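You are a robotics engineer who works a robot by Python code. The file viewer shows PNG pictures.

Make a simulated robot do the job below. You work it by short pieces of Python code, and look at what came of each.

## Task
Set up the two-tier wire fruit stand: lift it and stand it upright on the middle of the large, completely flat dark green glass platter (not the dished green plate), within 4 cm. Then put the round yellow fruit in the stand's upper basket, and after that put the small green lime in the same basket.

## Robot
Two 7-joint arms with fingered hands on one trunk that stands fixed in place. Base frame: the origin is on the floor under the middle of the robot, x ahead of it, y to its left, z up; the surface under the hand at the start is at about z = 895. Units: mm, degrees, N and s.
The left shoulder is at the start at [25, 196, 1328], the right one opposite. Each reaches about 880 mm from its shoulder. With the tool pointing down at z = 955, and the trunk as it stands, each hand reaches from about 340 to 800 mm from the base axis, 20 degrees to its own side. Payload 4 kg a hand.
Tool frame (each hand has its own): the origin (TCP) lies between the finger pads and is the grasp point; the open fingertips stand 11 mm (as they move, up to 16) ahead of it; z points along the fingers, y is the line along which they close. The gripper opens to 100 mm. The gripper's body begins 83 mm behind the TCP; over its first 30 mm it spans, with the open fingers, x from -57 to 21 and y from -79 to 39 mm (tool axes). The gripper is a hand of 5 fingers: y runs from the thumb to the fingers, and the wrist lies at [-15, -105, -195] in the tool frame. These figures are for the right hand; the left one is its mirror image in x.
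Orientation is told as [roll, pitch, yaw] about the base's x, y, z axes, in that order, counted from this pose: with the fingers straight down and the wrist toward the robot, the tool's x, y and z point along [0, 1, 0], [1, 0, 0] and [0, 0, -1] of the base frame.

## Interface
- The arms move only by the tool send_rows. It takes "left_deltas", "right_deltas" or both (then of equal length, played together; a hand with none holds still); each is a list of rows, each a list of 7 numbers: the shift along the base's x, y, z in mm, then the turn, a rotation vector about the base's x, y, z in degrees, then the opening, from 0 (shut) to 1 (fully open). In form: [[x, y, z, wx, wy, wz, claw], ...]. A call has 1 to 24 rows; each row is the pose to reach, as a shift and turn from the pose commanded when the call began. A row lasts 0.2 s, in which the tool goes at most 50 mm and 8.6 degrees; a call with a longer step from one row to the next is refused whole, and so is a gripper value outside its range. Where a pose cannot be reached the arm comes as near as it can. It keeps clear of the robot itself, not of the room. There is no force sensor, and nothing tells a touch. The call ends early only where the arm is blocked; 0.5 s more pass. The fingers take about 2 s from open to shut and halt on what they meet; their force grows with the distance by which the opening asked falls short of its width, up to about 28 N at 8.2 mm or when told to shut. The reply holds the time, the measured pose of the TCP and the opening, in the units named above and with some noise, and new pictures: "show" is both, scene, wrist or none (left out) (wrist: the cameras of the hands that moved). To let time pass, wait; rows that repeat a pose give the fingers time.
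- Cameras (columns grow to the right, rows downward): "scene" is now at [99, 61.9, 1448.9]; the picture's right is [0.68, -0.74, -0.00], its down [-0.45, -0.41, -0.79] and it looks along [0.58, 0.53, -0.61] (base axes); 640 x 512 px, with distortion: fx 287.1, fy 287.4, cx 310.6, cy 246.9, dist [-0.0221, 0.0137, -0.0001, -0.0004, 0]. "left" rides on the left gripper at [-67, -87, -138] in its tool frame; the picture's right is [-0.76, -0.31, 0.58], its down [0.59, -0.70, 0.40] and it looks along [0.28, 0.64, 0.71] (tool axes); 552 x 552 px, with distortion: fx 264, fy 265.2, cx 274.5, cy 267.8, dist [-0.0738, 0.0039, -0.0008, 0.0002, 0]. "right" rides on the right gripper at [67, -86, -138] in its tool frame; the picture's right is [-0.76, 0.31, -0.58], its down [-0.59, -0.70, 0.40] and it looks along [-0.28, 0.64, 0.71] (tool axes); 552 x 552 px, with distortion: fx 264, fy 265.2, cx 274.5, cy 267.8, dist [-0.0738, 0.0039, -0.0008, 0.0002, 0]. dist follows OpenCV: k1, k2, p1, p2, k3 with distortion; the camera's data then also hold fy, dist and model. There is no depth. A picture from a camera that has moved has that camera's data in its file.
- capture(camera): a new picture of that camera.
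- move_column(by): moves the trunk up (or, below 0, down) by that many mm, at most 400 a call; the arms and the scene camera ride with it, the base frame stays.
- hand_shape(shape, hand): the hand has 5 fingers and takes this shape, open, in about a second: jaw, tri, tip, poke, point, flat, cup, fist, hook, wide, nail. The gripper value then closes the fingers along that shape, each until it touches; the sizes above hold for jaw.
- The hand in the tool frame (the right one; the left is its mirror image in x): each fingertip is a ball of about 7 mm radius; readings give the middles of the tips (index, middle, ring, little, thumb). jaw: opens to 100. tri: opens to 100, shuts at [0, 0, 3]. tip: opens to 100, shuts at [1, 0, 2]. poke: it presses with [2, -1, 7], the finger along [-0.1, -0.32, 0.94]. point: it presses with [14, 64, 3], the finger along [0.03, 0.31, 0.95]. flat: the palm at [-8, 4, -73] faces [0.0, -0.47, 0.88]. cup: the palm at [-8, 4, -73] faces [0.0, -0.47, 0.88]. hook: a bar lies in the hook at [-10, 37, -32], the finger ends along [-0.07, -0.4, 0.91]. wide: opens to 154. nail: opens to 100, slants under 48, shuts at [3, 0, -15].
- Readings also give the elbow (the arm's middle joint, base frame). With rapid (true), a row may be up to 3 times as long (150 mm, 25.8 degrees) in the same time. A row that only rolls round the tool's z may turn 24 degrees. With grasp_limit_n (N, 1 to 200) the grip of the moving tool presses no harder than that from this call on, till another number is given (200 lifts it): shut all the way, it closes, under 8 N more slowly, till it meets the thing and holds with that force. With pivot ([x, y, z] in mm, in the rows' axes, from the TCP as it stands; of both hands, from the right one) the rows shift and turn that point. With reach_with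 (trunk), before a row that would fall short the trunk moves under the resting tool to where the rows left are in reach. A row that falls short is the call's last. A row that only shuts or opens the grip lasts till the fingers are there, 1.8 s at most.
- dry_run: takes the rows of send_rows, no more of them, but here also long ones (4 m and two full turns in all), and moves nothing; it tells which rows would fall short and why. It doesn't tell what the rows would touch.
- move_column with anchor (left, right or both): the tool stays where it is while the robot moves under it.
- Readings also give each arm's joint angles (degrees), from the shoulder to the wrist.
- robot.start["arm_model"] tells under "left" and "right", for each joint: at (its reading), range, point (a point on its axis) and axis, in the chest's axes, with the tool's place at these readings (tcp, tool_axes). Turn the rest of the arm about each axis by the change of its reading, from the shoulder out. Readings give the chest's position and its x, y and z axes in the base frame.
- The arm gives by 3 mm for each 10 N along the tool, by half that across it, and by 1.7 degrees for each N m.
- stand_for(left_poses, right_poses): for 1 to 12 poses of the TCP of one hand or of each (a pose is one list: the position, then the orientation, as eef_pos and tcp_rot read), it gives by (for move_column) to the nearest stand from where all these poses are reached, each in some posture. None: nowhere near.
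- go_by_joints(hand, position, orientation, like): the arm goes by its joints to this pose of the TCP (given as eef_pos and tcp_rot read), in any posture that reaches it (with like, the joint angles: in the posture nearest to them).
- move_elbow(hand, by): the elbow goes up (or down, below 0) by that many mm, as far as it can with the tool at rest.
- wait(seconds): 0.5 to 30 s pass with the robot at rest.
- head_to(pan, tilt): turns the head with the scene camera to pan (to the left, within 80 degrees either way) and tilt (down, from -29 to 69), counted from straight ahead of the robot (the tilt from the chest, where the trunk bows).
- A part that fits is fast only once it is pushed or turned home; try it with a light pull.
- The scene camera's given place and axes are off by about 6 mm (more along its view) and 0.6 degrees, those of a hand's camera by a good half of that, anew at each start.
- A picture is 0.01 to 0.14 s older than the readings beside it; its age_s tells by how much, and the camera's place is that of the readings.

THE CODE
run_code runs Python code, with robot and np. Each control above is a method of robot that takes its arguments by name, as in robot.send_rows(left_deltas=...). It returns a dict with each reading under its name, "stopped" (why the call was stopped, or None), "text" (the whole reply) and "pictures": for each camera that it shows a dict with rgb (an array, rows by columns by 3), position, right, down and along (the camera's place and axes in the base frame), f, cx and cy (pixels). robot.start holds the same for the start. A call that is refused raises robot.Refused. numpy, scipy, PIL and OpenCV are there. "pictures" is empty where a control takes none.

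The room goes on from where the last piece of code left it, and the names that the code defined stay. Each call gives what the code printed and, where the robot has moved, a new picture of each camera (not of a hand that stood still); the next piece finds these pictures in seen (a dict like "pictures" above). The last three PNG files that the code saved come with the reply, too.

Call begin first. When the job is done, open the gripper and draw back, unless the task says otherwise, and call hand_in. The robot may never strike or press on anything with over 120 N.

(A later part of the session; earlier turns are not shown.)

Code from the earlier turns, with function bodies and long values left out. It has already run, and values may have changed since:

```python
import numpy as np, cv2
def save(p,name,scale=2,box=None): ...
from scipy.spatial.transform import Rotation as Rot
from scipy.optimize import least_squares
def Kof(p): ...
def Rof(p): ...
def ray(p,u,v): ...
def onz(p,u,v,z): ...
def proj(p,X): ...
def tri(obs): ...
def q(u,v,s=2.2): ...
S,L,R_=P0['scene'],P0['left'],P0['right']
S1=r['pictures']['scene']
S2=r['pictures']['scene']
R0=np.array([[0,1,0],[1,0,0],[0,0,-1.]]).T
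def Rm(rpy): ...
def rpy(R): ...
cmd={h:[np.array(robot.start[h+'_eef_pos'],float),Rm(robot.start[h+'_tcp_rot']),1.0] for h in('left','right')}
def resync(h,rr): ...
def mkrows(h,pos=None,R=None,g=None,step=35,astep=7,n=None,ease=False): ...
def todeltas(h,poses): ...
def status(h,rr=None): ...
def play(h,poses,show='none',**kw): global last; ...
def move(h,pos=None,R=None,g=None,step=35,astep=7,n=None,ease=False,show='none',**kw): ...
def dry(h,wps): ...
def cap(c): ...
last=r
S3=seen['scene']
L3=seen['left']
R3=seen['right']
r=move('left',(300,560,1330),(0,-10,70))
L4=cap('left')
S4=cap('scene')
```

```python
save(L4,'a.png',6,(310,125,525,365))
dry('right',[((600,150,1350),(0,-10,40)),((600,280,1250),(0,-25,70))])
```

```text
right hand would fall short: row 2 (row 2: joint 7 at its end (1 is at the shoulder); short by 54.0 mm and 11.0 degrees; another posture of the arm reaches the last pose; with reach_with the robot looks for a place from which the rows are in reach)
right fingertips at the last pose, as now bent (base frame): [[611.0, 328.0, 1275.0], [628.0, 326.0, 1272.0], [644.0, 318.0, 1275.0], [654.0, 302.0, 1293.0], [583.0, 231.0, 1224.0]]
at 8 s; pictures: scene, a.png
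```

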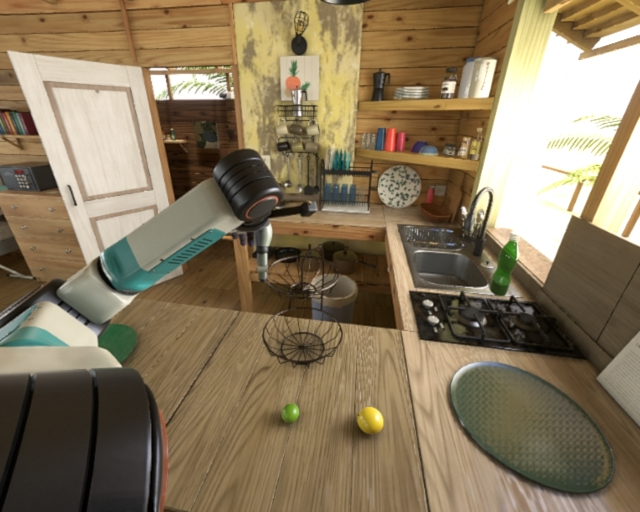

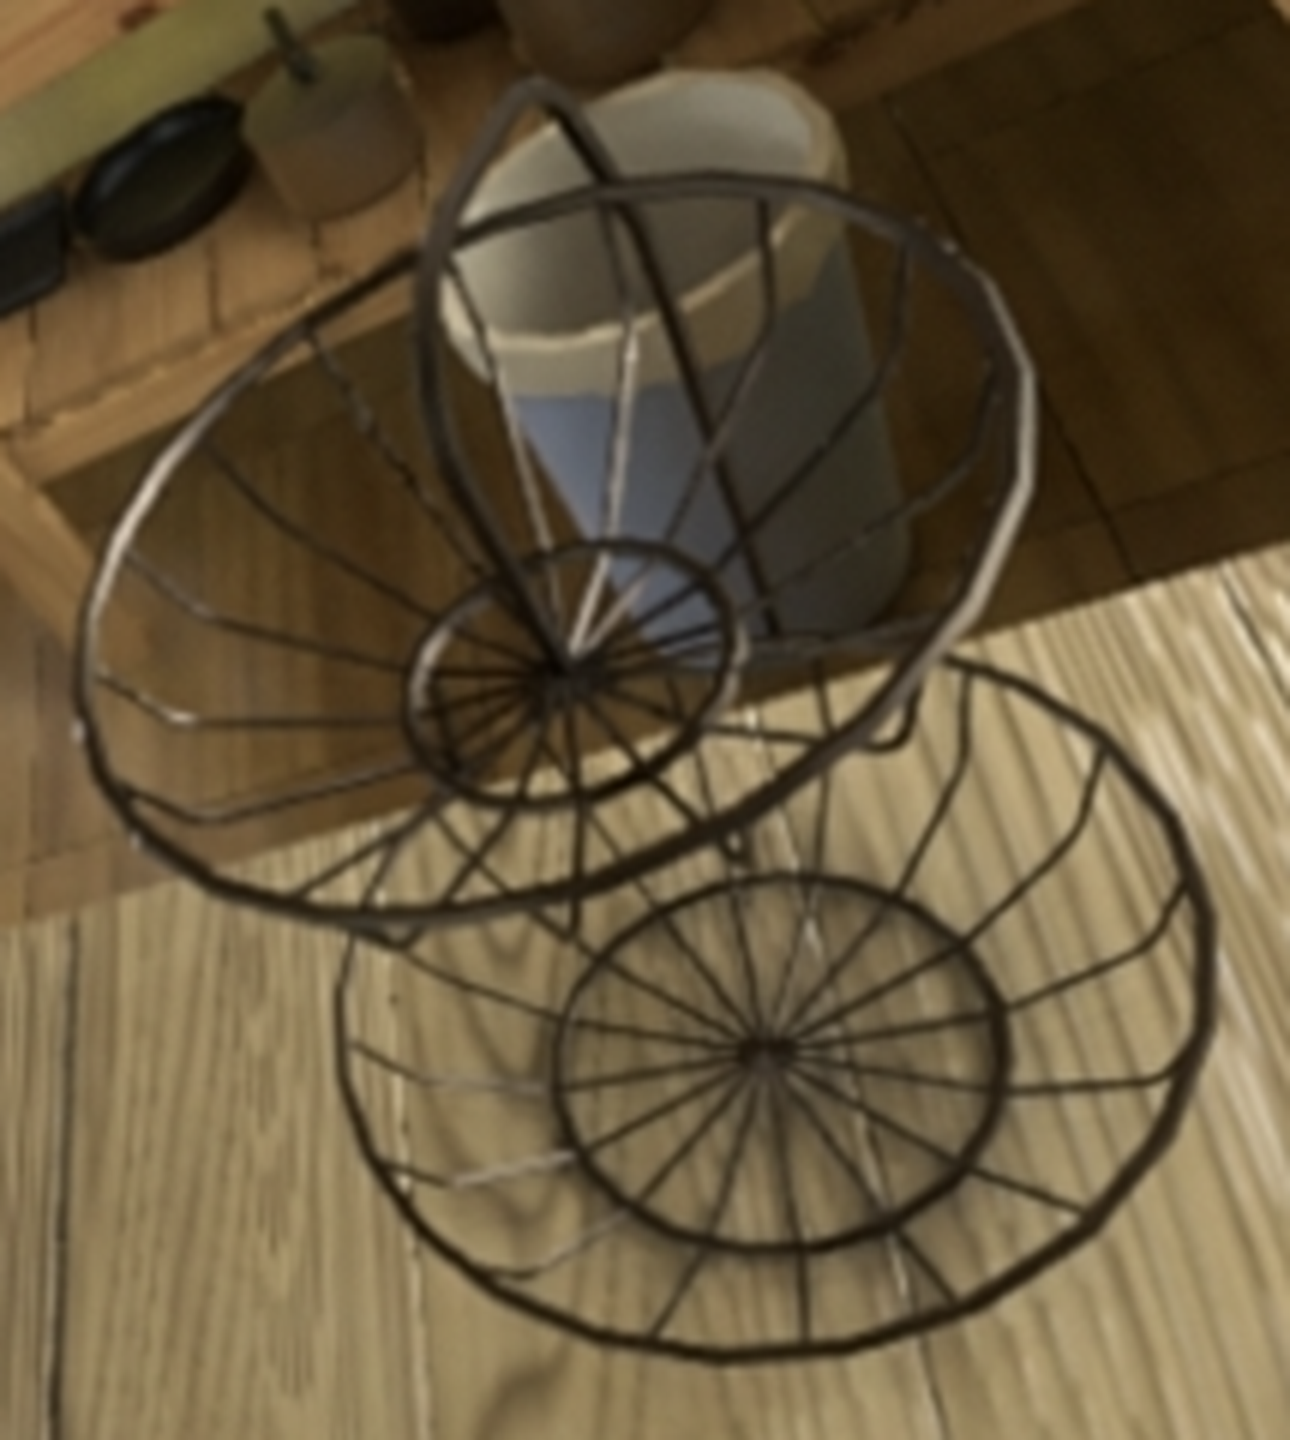

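```python
AM=robot.start['arm_model']
def chest(rr=None):
    rr=rr or last
    return np.array(rr['chest position'],float),np.array(rr['chest axes'],float).T
def fk(h,qd,ch=None,pts=False):
    m=AM[h]; R=np.eye(3); t=np.zeros(3); P=[]
    for i in range(7):
        a=np.array(m['axis'][i]);a=a/np.linalg.norm(a); p=np.array(m['point'][i])
        P.append(R@p+t)
        Ri=Rot.from_rotvec(a*np.radians(qd[i]-m['at'][i])).as_matrix()
        t=R@(p-Ri@p)+t; R=R@Ri
    pos=R@np.array(m['tcp'])+t; Rt=R@np.array(m['tool_axes']).T
    c,C=ch or chest()
    if pts: return c+C@pos,C@Rt,np.array([c+C@p for p in P])
    return c+C@pos,C@Rt
for h in('left','right'):
    p,R=fk(h,last[h+'_joint angles']); print(p,rpy(R),last[h+'_eef_pos'],last[h+'_tcp_rot'])
def ik(h,pos,R,q0=None,ch=None,mar=4):
    R=np.array(R) if np.ndim(R)==2 else Rm(R)
    rg=np.array(AM[h]['range']); lo,hi=rg[:,0]+mar,rg[:,1]-mar
    q0=np.clip(np.array(q0 if q0 is not None else last[h+'_joint angles'],float),lo+.01,hi-.01)
    def f(qq):
        p,Rr=fk(h,qq,ch); return np.r_[p-pos,3*Rot.from_matrix(Rr@R.T).as_rotvec(degrees=True),0.01*(qq-q0)]
    s=least_squares(f,q0,bounds=(lo,hi),max_nfev=60)
    return s.x,np.linalg.norm(s.fun[:6])
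CAM={'left':(np.array([-67,-87,-138.]),np.array([[-0.76,-0.31,0.58],[0.59,-0.70,0.40],[0.28,0.64,0.71]]).T),
     'right':(np.array([67,-86,-138.]),np.array([[-0.76,0.31,-0.58],[-0.59,-0.70,0.40],[-0.28,0.64,0.71]]).T)}
def vcam(h,pos,R):
    R=np.array(R) if np.ndim(R)==2 else Rm(R)
    o,A=CAM[h]; B=R@A
    return dict(position=np.array(pos)+R@o,right=B[:,0],down=B[:,1],along=B[:,2],f=264.,fy=265.2,cx=274.5,cy=267.8,dist=np.array([-0.0738,0.0039,-0.0008,0.0002,0]))
def zq(u,v,sc,box): return (box[0]+(u+.5)/sc-.5,box[1]+(v+.5)/sc-.5)
bL4=(310,125);bS4=(220,200);bS2=(220,150);bS=(160,110)
print('low hub',tri([(L4,*zq(768,1052,6,bL4)),(S4,*zq(490,882,6,bS4)),(S2,*zq(477,1008,6,bS2)),(S,*zq(580,985,7,bS))]))
print('up hub',tri([(L4,*zq(568,675,6,bL4)),(S4,*zq(492,540,6,bS4)),(S2,*zq(480,608,6,bS2))]))
print('top',tri([(L4,*zq(535,88,6,bL4)),(S4,*zq(603,283,6,bS4)),(S2,*zq(575,355,6,bS2)),(S,*zq(595,168,7,bS))]))
for pos,o in [((600,480,1250),(0,-10,110)),((620,450,1230),(0,-20,110)),((620,450,1230),(-20,-20,110)),((600,450,1200),(-20,-20,120)),((600,450,1200),(20,-20,120)),((600,450,1200),(0,-30,100))]:
    c=vcam('left',pos,o); print(pos,o,ik('left',pos,o),c['position'],proj(c,[[479,683,900],[479,683,1130],[500,700,1250]]).tolist())
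```

```text
[ 299.8  560.3 1330.2] [  0.  -10.   69.9] [298.8, 559.6, 1330.8] [0.1, -10.0, 69.8]
[ 605.9   14.6 1413.9] [0.  0.1 0.1] [605.7, 15.2, 1413.7] [-0.1, 0.1, 0.1]
low hub (array([479.7, 696.5, 881.8]), [6.6, 1.6, 1.1, 2.1])
up hub (array([ 479.6,  686.8, 1116.2]), [5.8, 2.3, 1.6])
top (array([ 557.7,  712.4, 1223.8]), [10.4, 0.9, 2.9, 2.0])
(600, 480, 1250) (0, -10, 110) (array([-62. , 143. ,  32. ,  68.8,  89. , -83.8, 130. ]), np.float64(35.725070747941054)) [ 700.5  399.9 1370.8] [[338.65024279736735, 312.4048430860745], [272.0028141234101, 254.06493342075748], [230.1153957157017, 191.35521533546165]]
(620, 450, 1230) (0, -20, 110) (array([-62. , 143. ,  33.2,  76.6,  81.4, -83.6, 137.2]), np.float64(69.45341437275898)) [ 727.1  351.7 1329.9] [[344.70481832810657, 327.79415616437166], [275.7345808292861, 260.3154535698249], [237.62298151941079, 198.60522674776897]]
(620, 450, 1230) (-20, -20, 110) (array([  51.8,   19.3,  -18.2,   65.3,  -36.1, -108.8,   96.7]), np.float64(0.008870888909741423)) [ 680.6  329.5 1343.6] [[286.0768564080814, 355.7471351062068], [239.62559210149288, 274.1363669223268], [220.246462050284, 203.8646645846875]]
(600, 450, 1200) (-20, -20, 120) (array([  84.2,   35. , -101.2,   59. ,   44.5, -111. ,  144.6]), np.float64(0.021651728953249127)) [ 680.6  341.9 1313.6] [[309.6102531668821, 336.1480664782934], [267.2941739028505, 245.06577018011947], [251.67416960296734, 167.63216845999776]]
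(600, 450, 1200) (20, -20, 120) (array([-62. , 143. ,  29.7,  71.7,  98.7, -86.5, 131.9]), np.float64(109.692080777306)) [ 754.5  402.7 1270.6] [[417.2275757626991, 261.89298503041425], [316.51367408584423, 199.60518094995592], [255.76926378263957, 139.52308837745818]]
(600, 450, 1200) (0, -30, 100) (array([-62. , 143. ,  28.6,  86. ,  70.6, -82.5, 140.2]), np.float64(69.92307985035848)) [ 691.   319.5 1276. ] [[347.49044846734864, 363.1046739626455], [270.7198491182332, 283.9146817980864], [232.21888982334542, 219.44246610751767]]
at 8 s; pictures: none, as the robot has not moved
```

```python
wps=[((400,500,1340),(-5,-15,80)),((520,450,1320),(-10,-20,90)),((600,440,1270),(-10,-25,95))]
for pos,o in wps:
    c=vcam('left',pos,o); print(pos,o,c['position'],proj(c,[[479,683,900],[479,683,1130],[550,700,1250]]).round().tolist())
dry('left',wps)
```

```text
(400, 500, 1340) (-5, -15, 80) [ 432.9  371.2 1455.9] [[394.0, 347.0], [351.0, 285.0], [349.0, 199.0]]
(520, 450, 1320) (-10, -20, 90) [ 562.   317.8 1428.9] [[342.0, 374.0], [293.0, 310.0], [292.0, 233.0]]
(600, 440, 1270) (-10, -25, 95) [ 654.2  303.  1366.9] [[315.0, 384.0], [257.0, 313.0], [252.0, 237.0]]
every row is in reach
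left fingertips at the last pose, as now bent (base frame): [[602.0, 490.0, 1295.0], [585.0, 493.0, 1289.0], [568.0, 492.0, 1291.0], [550.0, 479.0, 1305.0], [605.0, 389.0, 1243.0]]
at 8 s; pictures: scene
```

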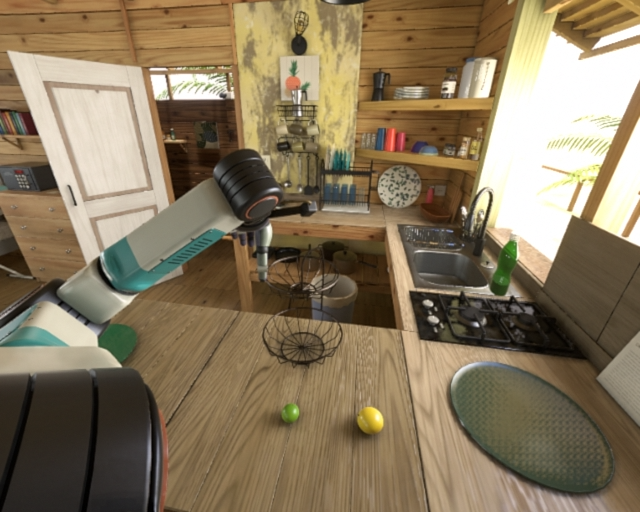

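```python
wps=[((400,500,1340),(0,-15,85)),((480,480,1310),(0,-20,105)),((540,470,1280),(0,-20,120))]
for pos,o in wps:
    c=vcam('left',pos,o); print(pos,o,c['position'],proj(c,[[479,683,900],[479,683,1130],[550,700,1250]]).round().tolist())
d=dry('left',wps)
move('left',*wps[0]); L5=cap('left')
move('left',*wps[1]); L6=cap('left')
save(L5,'a.png',4,(250,100,552,420));save(L6,'b.png',4,(250,100,552,420))
```

```text
(400, 500, 1340) (0, -15, 85) [ 456.3  374.9 1450.8] [[419.0, 334.0], [372.0, 272.0], [368.0, 183.0]]
(480, 480, 1310) (0, -20, 105) [ 578.1  372.8 1409.9] [[420.0, 345.0], [364.0, 275.0], [367.0, 185.0]]
(540, 470, 1280) (0, -20, 120) [ 662.5  391.8 1379.9] [[410.0, 330.0], [352.0, 256.0], [354.0, 167.0]]
left hand would fall short: row 3 (row 3: joint 1, 2 at its end (1 is at the shoulder); short by 9.0 mm and 2.0 degrees; another posture of the arm reaches the last pose; with reach_with the robot looks for a place from which the rows are in reach)
left fingertips at the last pose, as now bent (base frame): [[519.0, 518.0, 1299.0], [503.0, 512.0, 1296.0], [488.0, 503.0, 1300.0], [481.0, 486.0, 1318.0], [567.0, 424.0, 1258.0]]
left pos [399.1, 501.3, 1341.0] rot [0.3, -15.1, 85.0] open 99.9 joints [-35.5, 105.6, 39.0, 119.2, 56.5, -112.9, 115.1] elbow [103.8, 521.3, 1519.8] chest [1.2, 0.5, 1443.2] t 9.7
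left pos [480.0, 478.7, 1311.3] rot [0.1, -20.1, 105.1] open 99.9 joints [-50.3, 136.4, 31.2, 92.0, 79.5, -104.8, 136.3] elbow [238.0, 419.2, 1588.0] chest [0.7, -0.7, 1442.3] t 10.8
at 11 s; pictures: scene, left, a.png, b.png
```

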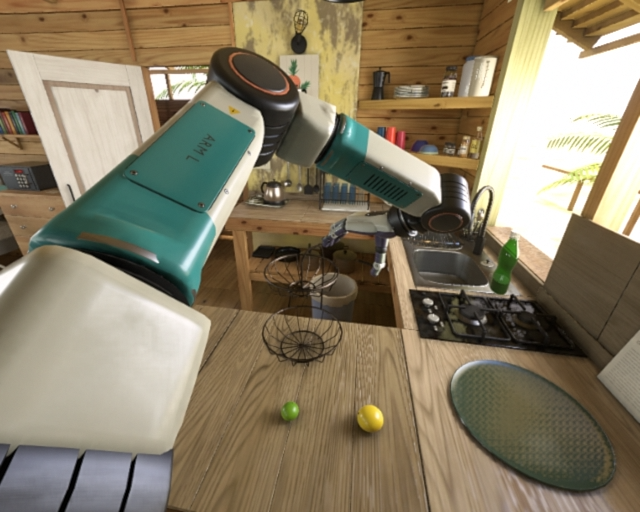

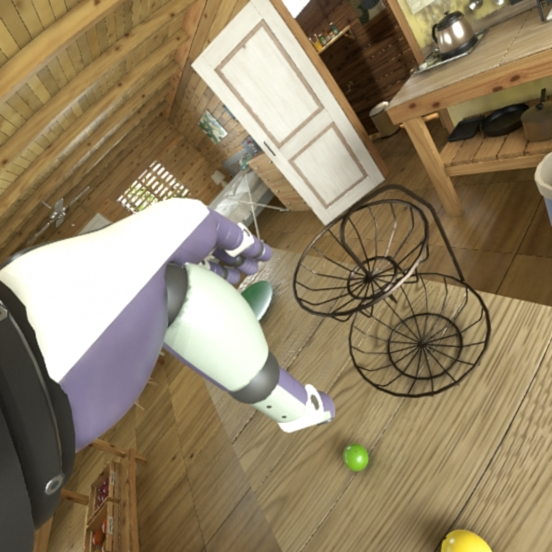

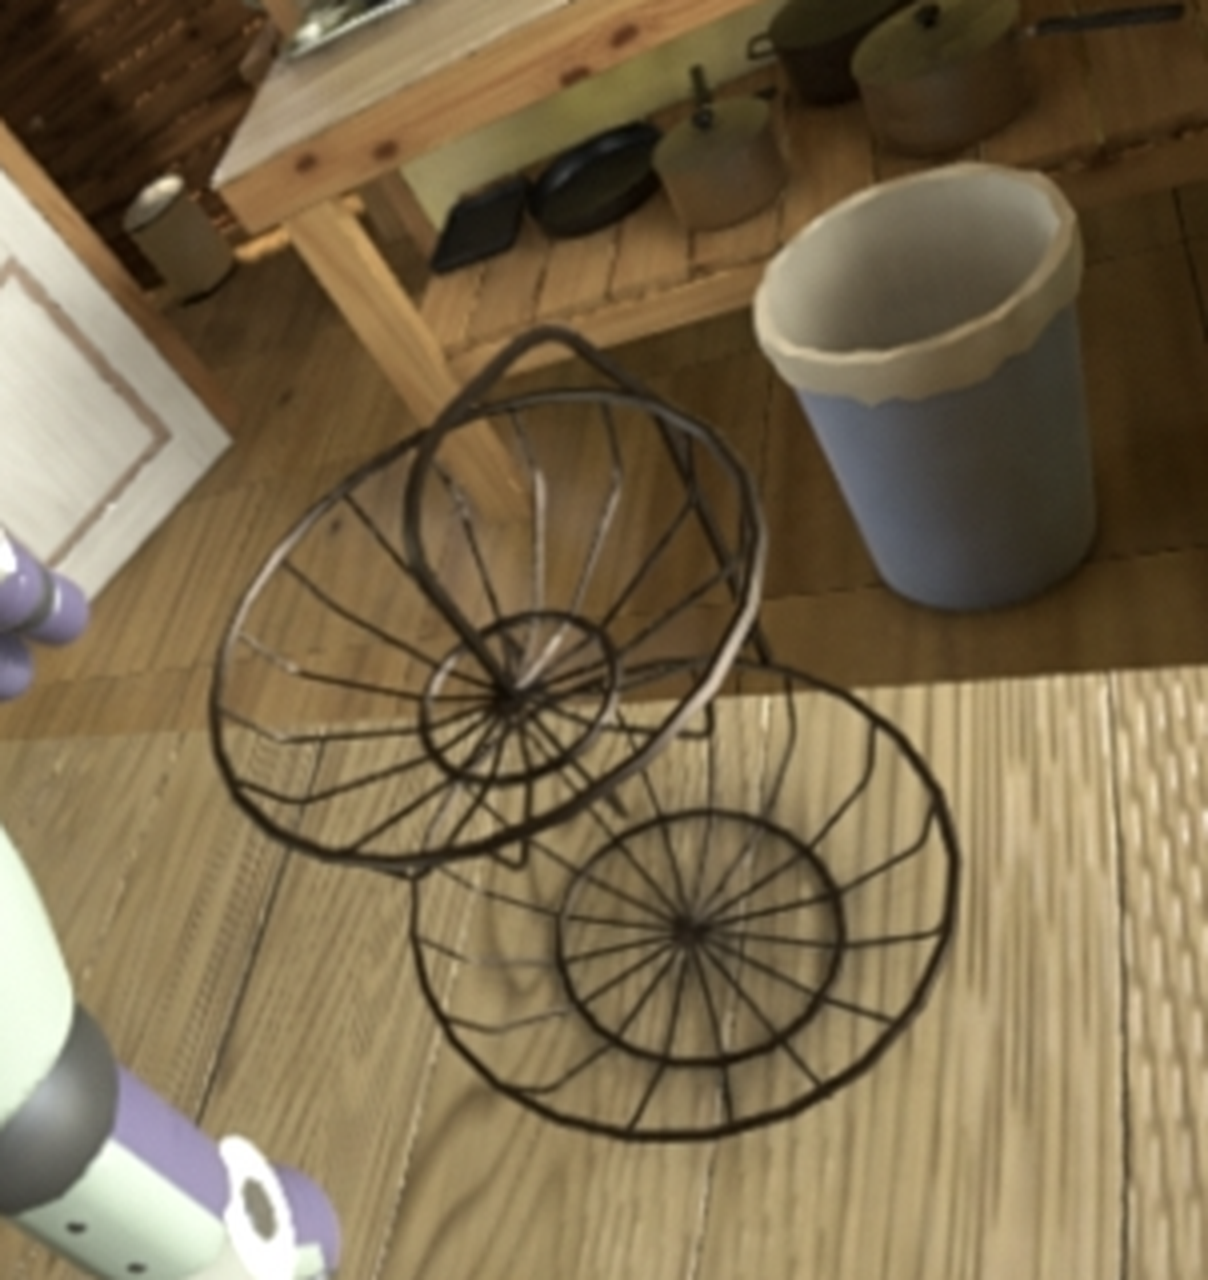

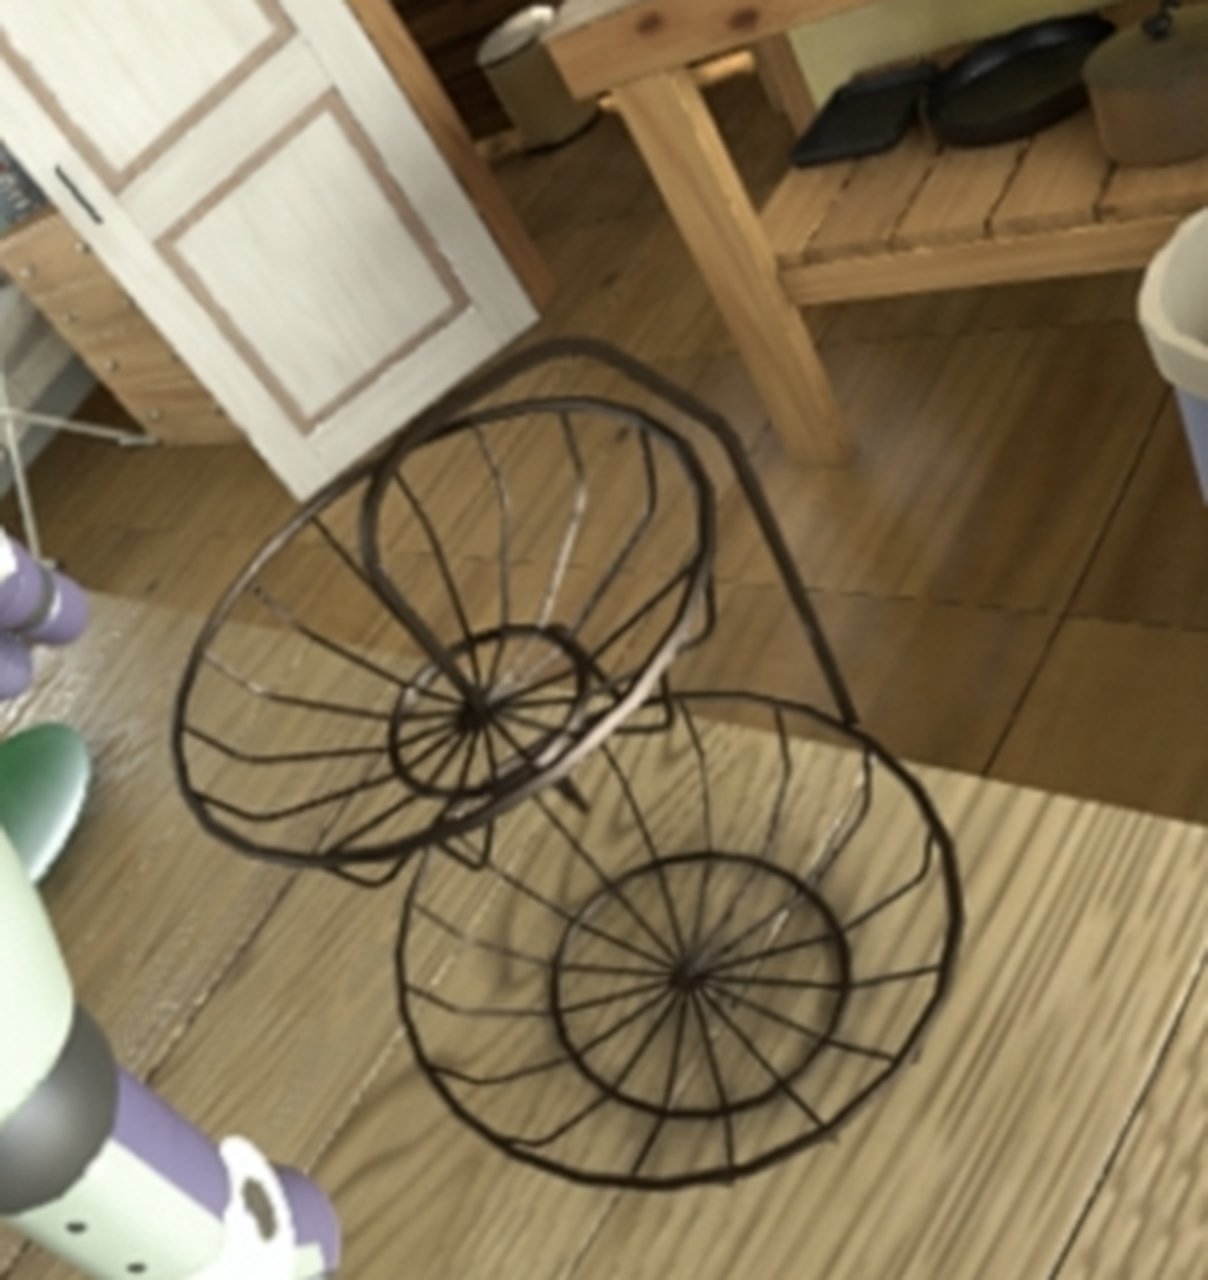

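```python
S6=seen['scene']
views=[('left',L),('left',L3),('left',L4),('left',L5),('left',L6),('scene',S),('scene',S1),('scene',S2),('scene',S3),('scene',S4),('right',R_),('right',R3)]
sift=cv2.SIFT_create(4000,contrastThreshold=0.02)
def handmask(c):
    m=np.full((552,552),255,np.uint8)
    poly=np.array([(0,255),(170,190),(215,200),(280,245),(270,275),(245,290),(285,365),(340,395),(340,430),(280,440),(165,360),(85,460),(30,552),(0,552)])
    if c=='right': poly=np.c_[551-poly[:,0],poly[:,1]]
    cv2.fillPoly(m,[poly.astype(np.int32)],0); return m
def feats(c,p):
    g=cv2.cvtColor(p['rgb'],cv2.COLOR_RGB2GRAY)
    k,d=sift.detectAndCompute(g,None if c=='scene' else handmask(c))
    uv=np.array([a.pt for a in k])
    x=cv2.undistortPointsIter(uv[:,None],Kof(p),np.array(p['dist'],float),None,None,(3,100,1e-9))[:,0]
    x=np.c_[x,np.ones(len(x))]; return x/np.linalg.norm(x,axis=1)[:,None],d
FE=[feats(*v) for v in views]
cal={c:np.zeros(6) for c in('left','right','scene')}
def pose_c(p,x):
    R=Rof(p); return np.array(p['position'])+R@x[:3],R@Rot.from_rotvec(x[3:],degrees=True).as_matrix()
def epi(pi,pj,xi,xj,a,b):
    oi,Ri=pose_c(pi,xi);oj,Rj=pose_c(pj,xj)
    A=a@Ri.T;B=b@Rj.T;t=oj-oi;t=t/np.linalg.norm(t)
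    n1=np.cross(t,A);n2=np.cross(t,B)
    return np.sum(n1*B,1)/np.sqrt(np.sum(n1**2,1)+np.sum(n2**2,1))*270
def matchall():
    bf=cv2.BFMatcher();M=[]
    for i in range(len(views)):
        for j in range(i):
            if np.linalg.norm(views[i][1]['position']-views[j][1]['position'])<60: continue
            ms=[m for m,n in bf.knnMatch(FE[i][1],FE[j][1],k=2) if m.distance<0.72*n.distance]
            if len(ms)<8: continue
            a=FE[i][0][[m.queryIdx for m in ms]];b=FE[j][0][[m.trainIdx for m in ms]]
            e=epi(views[i][1],views[j][1],np.zeros(6),np.zeros(6),a,b);k=abs(e)<9
            if k.sum()>=8: M.append((i,j,a[k][:120],b[k][:120]))
    return M
M=matchall()
names=['left','right','scene']
def resid(x,prior=True):
    X={c:x[6*i:6*i+6] for i,c in enumerate(names)}
    e=[epi(views[i][1],views[j][1],X[views[i][0]],X[views[j][0]],a,b) for i,j,a,b in M]
    if not prior: return e
    sg=np.array([3,3,4,.35,.35,.35]*2+[5,5,8,.6,.6,.6])
    return np.concatenate(e+[x/sg*1.0])
sol=least_squares(resid,np.zeros(18),loss='soft_l1',f_scale=0.7)
np.set_printoptions(precision=2,suppress=True)
print(sol.x.reshape(3,6))
for (i,j,a,b),e0,e1 in zip(M,resid(np.zeros(18),False),resid(sol.x,False)): print(i,j,len(a),np.median(e0).round(2),np.median(e1).round(2),np.median(abs(e1)).round(2))
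```

```text
[[-0.72  3.94  3.14  0.06  0.03 -0.04]
 [ 1.12 -1.5  -0.56  0.05  0.08 -0.08]
 [ 6.79  1.7   5.01  0.6  -0.02 -0.23]]
1 0 120 -0.23 -0.24 0.25
2 1 120 0.24 0.06 0.13
3 0 65 0.78 -0.03 0.28
3 1 57 0.87 0.02 0.24
3 2 120 -0.11 -0.06 0.11
4 0 31 1.0 -0.03 0.14
4 1 38 0.9 -0.08 0.23
4 2 114 -0.19 -0.27 0.33
4 3 120 -0.17 -0.13 0.18
5 0 120 -2.12 0.02 0.1
5 1 119 -1.96 -0.09 0.21
5 2 37 -0.26 0.0 0.25
5 3 24 0.37 0.14 0.18
5 4 16 -0.33 -0.04 0.31
6 0 47 -1.85 -0.18 0.2
6 1 20 -1.42 -0.26 0.26
6 2 68 1.29 0.02 0.15
6 3 58 1.86 0.1 0.13
6 4 23 1.46 -0.23 0.28
7 0 83 -2.17 0.11 0.16
7 1 84 -1.95 0.03 0.21
7 2 41 0.93 -0.0 0.22
7 3 40 1.09 0.07 0.13
7 4 24 0.97 -0.29 0.31
8 0 88 -2.08 -0.02 0.17
8 1 120 -2.25 -0.08 0.21
8 2 67 1.14 0.04 0.25
8 3 58 1.65 0.07 0.11
8 4 21 1.13 -0.02 0.1
8 5 120 0.18 -0.02 0.25
8 6 120 0.66 0.03 0.18
8 7 120 0.04 -0.03 0.14
9 0 87 -1.92 -0.06 0.13
9 1 118 -2.25 -0.04 0.16
9 2 101 0.9 -0.01 0.19
9 3 65 1.55 0.02 0.1
9 4 26 1.14 -0.05 0.23
9 5 120 0.22 0.05 0.14
9 6 120 0.65 0.07 0.13
9 7 120 0.06 -0.0 0.08
10 0 9 -0.74 -0.39 0.45
10 1 19 -0.59 0.02 0.46
10 5 31 0.12 0.04 0.2
10 7 13 1.46 -0.03 0.31
10 8 11 1.83 0.08 0.19
10 9 9 1.98 0.07 0.14
11 0 11 -0.74 -0.28 0.47
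11 1 20 -0.63 -0.0 0.46
11 5 14 0.47 -0.16 0.36
11 7 8 0.83 -0.4 0.42
11 8 10 1.73 0.16 0.34
11 10 120 0.02 -0.03 0.22
at 11 s; pictures: none, as the robot has not moved
```

```python
cal={c:sol.x[6*i:6*i+6] for i,c in enumerate(names)}
def fix(c,p):
    o,R=pose_c(p,cal[c]); d=dict(p); d.update(position=o,right=R[:,0],down=R[:,1],along=R[:,2]); return d
def capc(c): return fix(c,cap(c))
l0,l3,l4,l5,l6=[fix('left',p) for p in(L,L3,L4,L5,L6)]
s0,s1,s2,s3,s4=[fix('scene',p) for p in(S,S1,S2,S3,S4)]
r0,r3=[fix('right',p) for p in(R_,R3)]
b5=(250,100)
print('low hub',tri([(l4,*zq(768,1052,6,bL4)),(l5,*zq(690,932,4,b5)),(l6,*zq(686,975,4,b5)),(s4,*zq(490,882,6,bS4)),(s2,*zq(477,1008,6,bS2)),(s0,*zq(580,985,7,bS))]))
print('up hub',tri([(l4,*zq(568,680,6,bL4)),(l5,*zq(512,702,4,b5)),(l6,*zq(475,712,4,b5)),(s4,*zq(492,545,6,bS4)),(s2,*zq(480,612,6,bS2))]))
print('rod base',tri([(l4,*zq(775,635,6,bL4)),(l5,*zq(767,665,4,b5)),(l6,*zq(853,722,4,b5)),(s4,*zq(610,660,6,bS4)),(s2,*zq(603,788,6,bS2)),(s0,*zq(700,715,7,bS))]))
print('rod2 base',tri([(l6,*zq(625,700,4,b5)),(s4,*zq(416,652,6,bS4)),(s2,*zq(398,778,6,bS2)),(s0,*zq(450,728,7,bS))]))
print('lemon',tri([(s0,*q(700,659)),(l0,*q(959,670))]))
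print('lime',tri([(s0,*q(521,676)),(l0,*q(926,935)),(l4,*q(1144,1043,2.4))]))
print('stove corner',tri([(s0,*q(797,503)),(l0,*q(681,498)),(r0,*q(28,316))]))
```

```text
low hub (array([479.17, 684.64, 899.93]), [2.2, 0.8, 0.5, 0.6, 0.5, 0.9])
up hub (array([ 477.96,  677.23, 1124.99]), [0.8, 0.8, 1.3, 0.8, 1.4])
rod base (array([595.48, 737.41, 965.94]), [0.5, 1.3, 0.7, 0.4, 0.2, 0.1])
rod2 base (array([506.89, 809.32, 966.65]), [0.8, 0.1, 0.2, 0.5])
lemon (array([469.03, 368.24, 923.37]), [0.1, 0.1])
lime (array([323.36, 498.65, 915.77]), [0.0, 0.3, 0.3])
stove corner (array([827.77, 483.25, 902.24]), [0.4, 0.2, 0.6])
at 11 s; pictures: none, as the robot has not moved
```

```python
def onplane(p,u,v,P,n):
    d=ray(p,u,v);o=p['position'];return o+d*((P-o)@n)/(d@n)
arch={'l6':(l6,4,b5,[(475,705),(425,642),(378,578),(368,535),(378,480),(410,440),(470,395),(530,357),(570,345),(610,355),(670,392),(720,425),(745,470),(800,600),(850,715)]),
'l5':(l5,4,b5,[(505,690),(460,628),(418,570),(412,520),(420,465),(450,415),(490,375),(525,340),(552,331),(580,345),(630,385)]),
'l4':(l4,6,bL4,[(560,660),(500,565),(445,460),(428,380),(432,270),(465,180),(505,112),(535,86),(565,108),(620,200),(700,410),(770,625)]),
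's0':(s0,7,bS,[(495,440),(482,330),(485,255),(515,190),(555,174),(595,166),(625,190),(655,280),(680,440),(698,700)])}
def circfit(obs,x0):
    def f(x):
        n=np.array([x[4],x[5],1.]) if len(x)>4 else np.array([0,0,1.])
        th=np.linspace(0,2*np.pi,721);e1=np.array([1,0,-n[0]]);e2=np.array([0,1,-n[1]])
        C=x[:3]+x[3]*(np.outer(np.cos(th),e1)+np.outer(np.sin(th),e2));out=[]
        for p,sc,b,pts in obs:
            uv=proj(p,C)
            for a in pts:
                a=np.array(zq(*a,sc,b));k=np.argmin(np.linalg.norm(uv[:-1]-a,axis=1));t=uv[k+1]-uv[k];t/=np.linalg.norm(t);out.append(t[0]*(a-uv[k])[1]-t[1]*(a-uv[k])[0])
        return np.array(out)
    s=least_squares(f,x0,diff_step=1e-4);return s.x,np.sqrt(np.mean(s.fun**2))
up=[(l4,6,bL4,[(80,700),(135,840),(330,918),(590,880),(830,760),(1022,490),(1025,370),(920,228),(720,182),(310,325),(150,495)]),
(l5,4,b5,[(215,700),(290,848),(400,862),(600,790),(750,610),(750,490),(600,395),(350,490),(255,590)]),
(l6,4,b5,[(178,730),(235,845),(320,862),(540,780),(700,580),(700,470),(560,402),(310,510),(215,630)]),
(s0,7,bS,[(178,405),(300,478),(550,478),(780,365),(550,270),(260,330)])]
lo=[(l4,6,bL4,[(340,1000),(490,1275),(740,1357),(1090,1222),(1210,940),(1105,742)]),
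(l5,4,b5,[(414,930),(510,1090),(670,1137),(890,1025),(955,870),(875,718)]),
(l6,4,b5,[(400,960),(510,1142),(670,1185),(895,1062),(957,910),(780,703)]),(s0,7,bS,[(265,910),(868,850),(600,712),(380,765)])]
print('upper rim',circfit(up,[478,677,1190,115,0.001,0.001]))
print('lower rim',circfit(lo,[479,684,966,125,0.001,0.001]))
print('low ring',circfit([(l4,6,bL4,[(558,1060),(770,1248),(1003,1040),(790,877)]),(l5,4,b5,[(560,935),(700,1063),(843,935),(705,812)]),(l6,4,b5,[(555,985),(700,1113),(847,980),(705,855)])],[479,684,900,70]))
print('up ring',circfit([(l4,6,bL4,[(412,690),(530,802),(738,640),(610,542)]),(l5,4,b5,[(425,715),(495,782),(615,675),(545,613)]),(l6,4,b5,[(392,740),(450,795),(583,672),(530,628)])],[479,684,1125,40]))
H=np.array([478,677.2,0]);az=np.radians(27);e=np.array([np.cos(az),np.sin(az),0]);n=np.array([-e[1],e[0],0])
for k,(p,sc,b,pts) in arch.items():
    X=np.array([onplane(p,*zq(*a,sc,b),H,n) for a in pts]); print(k,np.c_[(X-H)@e,X[:,2]].round().tolist())
```

```text
upper rim (array([ 480.86,  681.07, 1179.9 ,  105.14,   -0.  ,    0.02]), np.float64(0.6724614840845428))
lower rim (array([481.31, 681.86, 967.74, 123.09,   0.  ,  -0.  ]), np.float64(0.7736856672958594))
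low ring (array([481.48, 682.66, 900.7 ,  69.15]), np.float64(0.22454575257865395))
up ring (array([ 481.49,  681.17, 1121.64,   39.71]), np.float64(0.48560802127053))
l6 [[4.0, 1127.0], [4.0, 1165.0], [5.0, 1199.0], [11.0, 1215.0], [25.0, 1228.0], [42.0, 1231.0], [67.0, 1227.0], [91.0, 1222.0], [105.0, 1214.0], [115.0, 1200.0], [128.0, 1171.0], [138.0, 1145.0], [139.0, 1120.0], [136.0, 1048.0], [133.0, 971.0]]
l5 [[-0.0, 1131.0], [1.0, 1171.0], [1.0, 1204.0], [12.0, 1219.0], [27.0, 1230.0], [49.0, 1231.0], [73.0, 1225.0], [96.0, 1220.0], [109.0, 1211.0], [118.0, 1195.0], [131.0, 1160.0]]
l4 [[2.0, 1129.0], [-1.0, 1170.0], [0.0, 1205.0], [10.0, 1219.0], [33.0, 1229.0], [65.0, 1226.0], [100.0, 1217.0], [122.0, 1207.0], [133.0, 1190.0], [144.0, 1150.0], [140.0, 1070.0], [128.0, 977.0]]
s0 [[-3.0, 1156.0], [1.0, 1195.0], [11.0, 1218.0], [38.0, 1233.0], [67.0, 1230.0], [98.0, 1224.0], [120.0, 1209.0], [137.0, 1169.0], [143.0, 1097.0], [131.0, 975.0]]
at 11 s; pictures: none, as the robot has not moved
```

```python
def platter_pts(p,guess=(805,168,900),Rg=168):
    im=cv2.GaussianBlur(p['rgb'].astype(np.float32),(0,0),0.6)
    from scipy.ndimage import map_coordinates
    ch=(im[...,0]-im[...,1])/(im.sum(2)+30)
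    out=[]
    for th in np.linspace(0,2*np.pi,48,endpoint=False):
        rs=np.linspace(Rg-25,Rg+25,101)
        uv=proj(p,np.array(guess)+np.outer(rs,[np.cos(th),np.sin(th),0]))
        if uv.min()<2 or uv[:,0].max()>im.shape[1]-3 or uv[:,1].max()>im.shape[0]-3: continue
        v=map_coordinates(ch,[uv[:,1],uv[:,0]],order=1)
        a,b=v[:15].mean(),v[-15:].mean()
        if b-a<0.03: continue
        k=np.argmax(v>(a+b)/2); out.append(tuple(uv[k]))
    return out
obs=[(p,1,(0,0),platter_pts(p)) for p in(s0,s2,s3,s4,l0,l3,r0,r3)]
print([len(o[3]) for o in obs])
print(circfit(obs,[805,168,900,168]))
print(circfit(obs,[805,168,900,168,0.001,0.001]))
for o in obs:
    X=np.array([onz(o[0],*a,903) for a in o[3]])
    f=least_squares(lambda c:np.linalg.norm(X[:,:2]-c[:2],axis=1)-c[2],[805,168,150],loss='soft_l1');print(f.x)
save(s4,'a.png',5,(440,345,630,505))
```

```text
[45, 36, 44, 44, 48, 46, 48, 48]
(array([811.41, 170.55, 903.14, 167.28]), np.float64(0.8915593296690559))
(array([810.72, 170.48, 903.73, 166.56,  -0.01,   0.  ]), np.float64(0.8602960783567069))
[811.38 170.88 167.49]
[812.98 169.6  169.24]
[812.01 170.43 168.8 ]
[812.2  170.35 168.78]
[814.34 169.78 167.9 ]
[814.64 169.91 169.06]
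[809.34 170.14 166.44]
[810.87 171.27 166.02]
at 11 s; pictures: a.png
```

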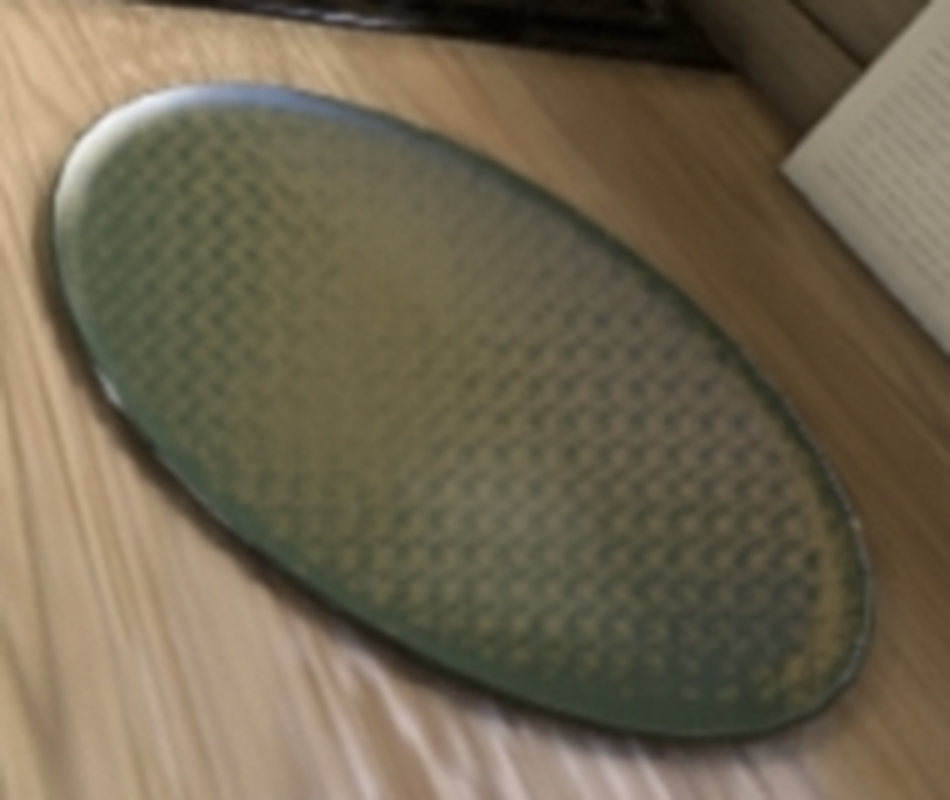

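```python
PC=np.array([811,170.5,904]); SC=np.array([481.,682,0])
def Rg(yaw,roll,pitch): return Rot.from_euler('ZXY',[yaw,roll,pitch],degrees=True).as_matrix()@R0
def ev(a): return np.array([np.cos(np.radians(a)),np.sin(np.radians(a)),0])
G=SC+20*ev(26)+[0,0,1224]
np.set_printoptions(precision=1,suppress=True)
print(last['left_joint angles'],chest())
for roll,pitch in [(-20,0),(-20,-15),(-30,-10),(-30,-20),(-20,-25),(-35,-15)]:
    R=Rg(116,roll,pitch); qq,e=ik('left',G,R); P=fk('left',qq,pts=True)[2]
    print(roll,pitch,'grasp',qq,round(e,1),'elbow',P[3],'reach',np.linalg.norm(P[5]-P[1]).round())
    for yaw in(20,35,50):
        T=PC+20*ev(yaw-90);T[2]=1232
        q2,e=ik('left',T,Rg(yaw,roll,pitch),[50,50,0,50,0,-60,30]);P=fk('left',q2,pts=True)[2]
        print('    ',yaw,q2,round(e,1),np.linalg.norm(P[5]-P[1]).round())
```

```text
[-50.3, 136.4, 31.2, 92.0, 79.5, -104.8, 136.3] (array([   0.7,   -0.7, 1442.3]), array([[ 1.,  0.,  0.],
       [ 0.,  1., -0.],
       [-0.,  0.,  1.]]))
-20 0 grasp [-58.8 117.3  30.5  67.4  72.  -69.6 131.8] 0.0 elbow [ 180.4  493.  1508.7] reach 583.0
     20 [ 82.9   2.5 -35.   10.6  35.4 -48.6  30.5] 6.4 663.0
     35 [ 84.4   1.3 -58.2  10.5  42.  -49.6  55.5] 6.2 663.0
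     50 [ 83.6  -1.5 -50.5  10.6  22.3 -54.7  75.2] 12.6 663.0
-20 -15 grasp [-62.  129.4  18.3  65.3  74.2 -72.9 142.7] 0.0 elbow [ 232.6  454.5 1522.3] reach 589.0
     20 [ 66.    7.7 -29.1  43.8  10.7 -52.6  48.5] 0.0 635.0
     35 [ 71.5   5.9 -43.4  37.    5.  -57.5  73.1] 0.1 645.0
     50 [ 82.3  -4.7 -65.9  10.6  15.6 -55.   91.6] 3.5 663.0
-30 -10 grasp [-59.4 118.8  26.8  74.8  58.7 -73.1 152.3] 0.0 elbow [ 186.8  489.3 1509.2] reach 561.0
     20 [ 65.    7.2 -19.1  42.1  18.4 -50.7  41.3] 0.0 638.0
     35 [ 66.9   7.8 -32.7  42.6   8.3 -54.3  69.6] 0.0 637.0
     50 [ 69.8   0.3 -27.   33.4 -11.  -59.1  85.2] 0.0 650.0
-30 -20 grasp [-62.  130.6  14.9  70.7  66.8 -73.8 159.7] 0.0 elbow [ 236.6  450.7 1523.9] reach 574.0
     20 [ 61.7  13.6 -36.2  52.3  13.1 -45.8  63.1] 0.0 619.0
     35 [ 62.5   6.9 -33.3  48.4  -7.3 -54.3  80.3] 0.0 627.0
     50 [ 68.5  -0.4 -35.1  34.  -19.7 -60.6  97.2] 0.0 649.0
-20 -25 grasp [-62.  141.6   0.   66.6  84.8 -67.7 150.4] 10.8 elbow [ 272.   408.6 1541.4] reach 585.0
     20 [ 60.9   9.9 -34.   52.4  -0.7 -49.6  61.6] 0.0 619.0
     35 [ 64.3   2.5 -32.6  43.  -17.9 -57.2  77.5] 0.0 636.0
     50 [ 79.1  -7.4 -56.3  10.7  -8.2 -56.9 100.7] 2.9 663.0
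-35 -15 grasp [-61.6 120.6  25.9  76.1  54.2 -76.  161.5] 0.0 elbow [ 197.1  483.8 1506.7] reach 557.0
     20 [ 61.1  11.4 -26.6  49.4  19.7 -45.5  52.7] 0.0 625.0
     35 [ 62.1   8.8 -31.7  49.3   1.2 -51.9  77.7] 0.0 625.0
     50 [ 67.7   5.1 -41.5  40.6  -7.2 -59.6  99.1] 0.0 640.0
at 11 s; pictures: none, as the robot has not moved
```

```python
for nm,a in [('card L',(1125,527)),('card R',(1283,681)),('wall foot',(1400,775)),('wall foot2',(1110,498)),('edge1',(200,908)),('edge2',(1400,862)),('far1',(90,506)),('far2',(755,492))]:
    print(nm,onz(s0,*q(*a),897))
print('card top',tri([(s0,*q(1219,396)),(l0,*q(762,46)),(r0,*q(620,322))]))
RG=Rg(116,-28,-10); print(rpy(RG))
pre=G-RG[:,2]*70+[0,0,20]
wps=[((480,560,1330),Rg(110,-15,-15)),(pre,RG),(G,RG),(G+[0,0,90],RG)]
for t in np.linspace(0,1,7)[1:]:
    yaw=116+(28-116)*t
    c=SC+(PC-SC)*t; c=c+ev(yaw-90)*20; c[2]=1314
    wps.append((c,Rg(yaw,-28,-10)))
c=c.copy();c[2]=1230;wps.append((c,Rg(28,-28,-10)))
d=dry('left',wps); print(d.keys())
```

```text
card L [1118.6   90.   897. ]
card R [ 908.8 -120.6  897. ]
wall foot [ 838.4 -216.1  897. ]
wall foot2 [1191.  129.  897.]
edge1 [  5.9 502.5 897. ]
edge2 [ 724.7 -216.   897. ]
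far1 [  75.9 1291.3  897. ]
far2 [815.1 556.6 897. ]
card top (array([1149.9,   65.5, 1105. ]), [0.4, 1.0, 0.7])
[-28.4  -8.8 120.7]
left hand would fall short: row 9, 10, 11 (row 9: joint 1, 2 at its end (1 is at the shoulder); short by 45.0 mm and 6.0 degrees; another posture of the arm reaches the last pose; with reach_with the robot looks for a place from which the rows are in reach)
left fingertips at the last pose, as now bent (base frame): [[869.0, 178.0, 1242.0], [865.0, 191.0, 1231.0], [857.0, 206.0, 1226.0], [839.0, 222.0, 1237.0], [773.0, 121.0, 1219.0]]
dict_keys(['stopped', 'text', 'left hand would fall short', 'left fingertips at the last pose, as now bent (base frame)', 'pictures'])
at 11 s; pictures: scene
```

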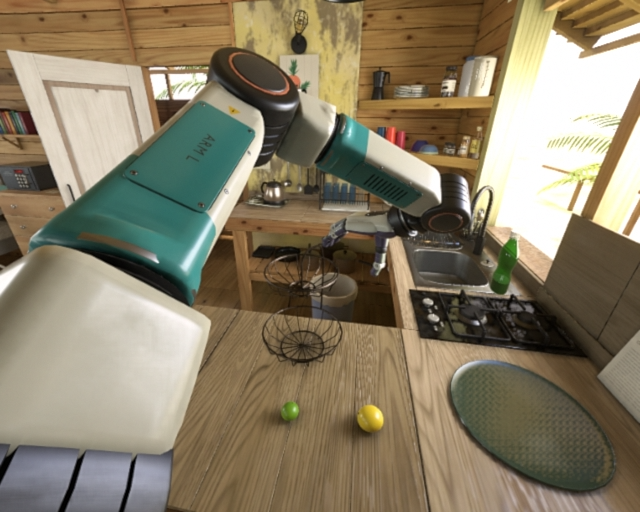

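```python
def margin(h,qq):
    rg=np.array(AM[h]['range']); return np.minimum(qq-rg[:,0],rg[:,1]-qq).min()
for q0 in([60,30,-40,70,0,-100,100],[80,40,-80,70,30,-90,130],[100,50,-110,70,50,-80,130],[40,40,0,70,-20,-100,100],[60,20,-20,70,-30,-100,100]):
    qq,e=ik('left',G,RG,q0);print('grasp',qq,round(e,2),fk('left',qq,pts=True)[2][3],margin('left',qq).round())
    qk=qq;out=[]
    for p,R in wps[3:]:
        qk,e=ik('left',p,R,qk);out.append((round(e,1),margin('left',qk).round()))
    print('    ',qk,[(float(a),float(b)) for a,b in out])
```

```text
grasp [ 39.8  58.  -21.2  73.3   6.  -97.  114.8] 0.0 [ 164.2  480.4 1313.5] 18.0
     [ 69.2  11.3 -41.   41.9  21.  -51.3  63. ] [(0.0, 11.0), (0.0, 12.0), (0.0, 15.0), (0.0, 21.0), (0.0, 29.0), (0.0, 40.0), (0.0, 35.0), (0.0, 34.0)]
grasp [ 74.4  70.6 -80.5  73.3  33.9 -89.8 134.3] 0.0 [ 158.6  509.  1409. ] 25.0
     [ 80.   17.6 -77.7  41.9  44.4 -44.1  78.1] [(0.0, 18.0), (0.0, 19.0), (0.0, 23.0), (0.0, 29.0), (0.0, 38.0), (0.0, 50.0), (0.0, 41.0), (0.0, 40.0)]
grasp [  97.8   69.5 -114.    73.3   44.5  -84.4  141. ] 0.0 [ 166.5  507.1 1450. ] 31.0
     [  87.8   17.7 -100.6   41.9   58.9  -37.7   85.7] [(0.0, 23.0), (0.0, 25.0), (0.0, 30.0), (0.0, 38.0), (0.0, 40.0), (0.0, 43.0), (0.0, 42.0), (0.0, 40.0)]
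grasp [ 36.2  42.9   3.5  73.3 -16.8 -95.4  98.4] 0.0 [ 191.7  430.5 1258.4] 20.0
     [ 65.7   5.7 -22.4  41.9   8.4 -53.1  54.3] [(0.0, 13.0), (0.0, 12.0), (0.0, 15.0), (0.0, 20.0), (0.0, 28.0), (0.0, 38.0), (0.0, 29.0), (0.0, 29.0)]
grasp [ 36.4  41.2   5.9  73.3 -19.3 -94.8  96.6] 0.0 [ 195.9  423.9 1254. ] 20.0
     [ 65.4   5.  -20.2  41.9   6.9 -53.2  53.2] [(0.0, 13.0), (0.0, 13.0), (0.0, 15.0), (0.0, 20.0), (0.0, 28.0), (0.0, 37.0), (0.0, 28.0), (0.0, 28.0)]
at 11 s; pictures: none, as the robot has not moved
```

```python
for pos,o in [((500,-130,1250),(0,-20,15)),((520,-120,1200),(0,-25,15)),((520,-130,1200),(15,-25,20))]:
    c=vcam('right',pos,o); print(pos,o,c['position'],proj(c,[[811,170,900],[811,170,1230],[700,170,900]]).round().tolist(),ik('right',pos,o))
dry('right',[((560,-80,1350),(0,-10,5)),((520,-120,1200),(0,-25,15))])
```

```text
(500, -130, 1250) (0, -20, 15) [ 359.   -98.4 1350.3] [[121.0, 237.0], [195.0, 109.0], [78.0, 251.0]] (array([  83.8,   59.8,  -91.8,  131.6, -150.9,   60.8, -106.5]), np.float64(0.004958580748223583))
(520, -120, 1200) (0, -25, 15) [ 371.   -90.6 1288.7] [[113.0, 242.0], [199.0, 101.0], [65.0, 255.0]] (array([  28.1,   41.7,  -35.1,  126.2, -160. ,   65.5, -141.4]), np.float64(6.585464027019003))
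(520, -130, 1200) (15, -25, 20) [ 377.  -151.2 1300.2] [[169.0, 281.0], [220.0, 145.0], [128.0, 295.0]] (array([  65.9,   64.5,  -83.1,  120.2, -153.1,   28.7, -111.5]), np.float64(0.0075083276180370456))
every row is in reach
right fingertips at the last pose, as now bent (base frame): [[567.0, -102.0, 1225.0], [574.0, -117.0, 1222.0], [577.0, -134.0, 1225.0], [569.0, -152.0, 1243.0], [471.0, -134.0, 1174.0]]
at 11 s; pictures: scene
```

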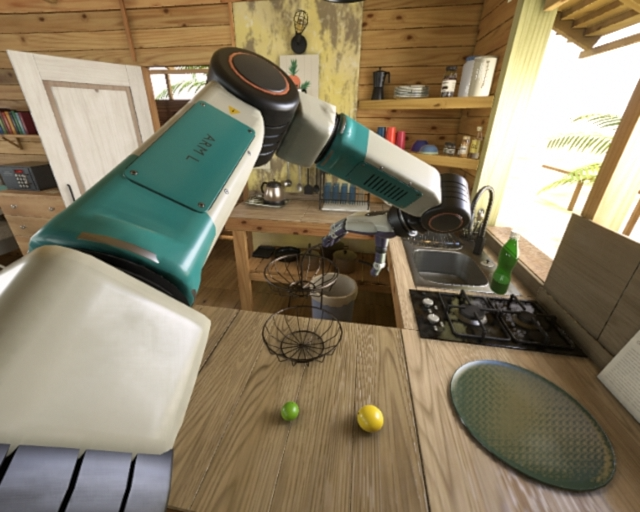

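```python
move('right',(560,-80,1350),(0,-10,5)); move('right',(540,-130,1210),(5,-25,15))
move('left',(400,500,1350),(0,-15,85))
move('left',(330,550,1350),(-10,-10,75))
r=robot.move_elbow(hand='left',by=-120); last=r; status('left')
```

```text
right pos [558.8, -81.4, 1351.6] rot [0.0, -10.0, 5.3] open 100.1 joints [100.1, 41.0, -87.8, 112.0, -123.3, 76.6, -110.4] elbow [296.6, -401.6, 1490.6] chest [1.4, 0.2, 1442.0] t 12.8
right pos [540.4, -132.0, 1210.4] rot [5.0, -25.0, 15.1] open 100.1 joints [76.2, 59.5, -92.1, 122.7, -162.6, 46.6, -101.3] elbow [216.8, -477.2, 1395.1] chest [1.8, 0.6, 1442.0] t 15.0
left pos [401.2, 499.2, 1350.8] rot [0.1, -15.0, 84.6] open 99.9 joints [-17.3, 118.7, 13.8, 118.9, 67.1, -99.6, 121.5] elbow [102.1, 495.5, 1596.9] chest [3.1, 0.1, 1441.8] t 16.2
left pos [330.0, 550.6, 1350.6] rot [-10.1, -10.0, 74.9] open 99.9 joints [36.1, 121.7, -38.7, 130.0, 61.0, -74.2, 109.1] elbow [-58.4, 498.5, 1588.5] chest [1.0, -0.4, 1441.0] t 17.8
left pos [331.5, 549.1, 1349.8] rot [-10.0, -10.0, 74.9] open 99.9 joints [78.4, 107.4, -66.4, 130.3, 52.6, -93.5, 97.0] elbow [-51.5, 534.1, 1474.9] chest [0.7, -0.3, 1448.2] t 19.5
at 20 s; pictures: scene, right, left
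```

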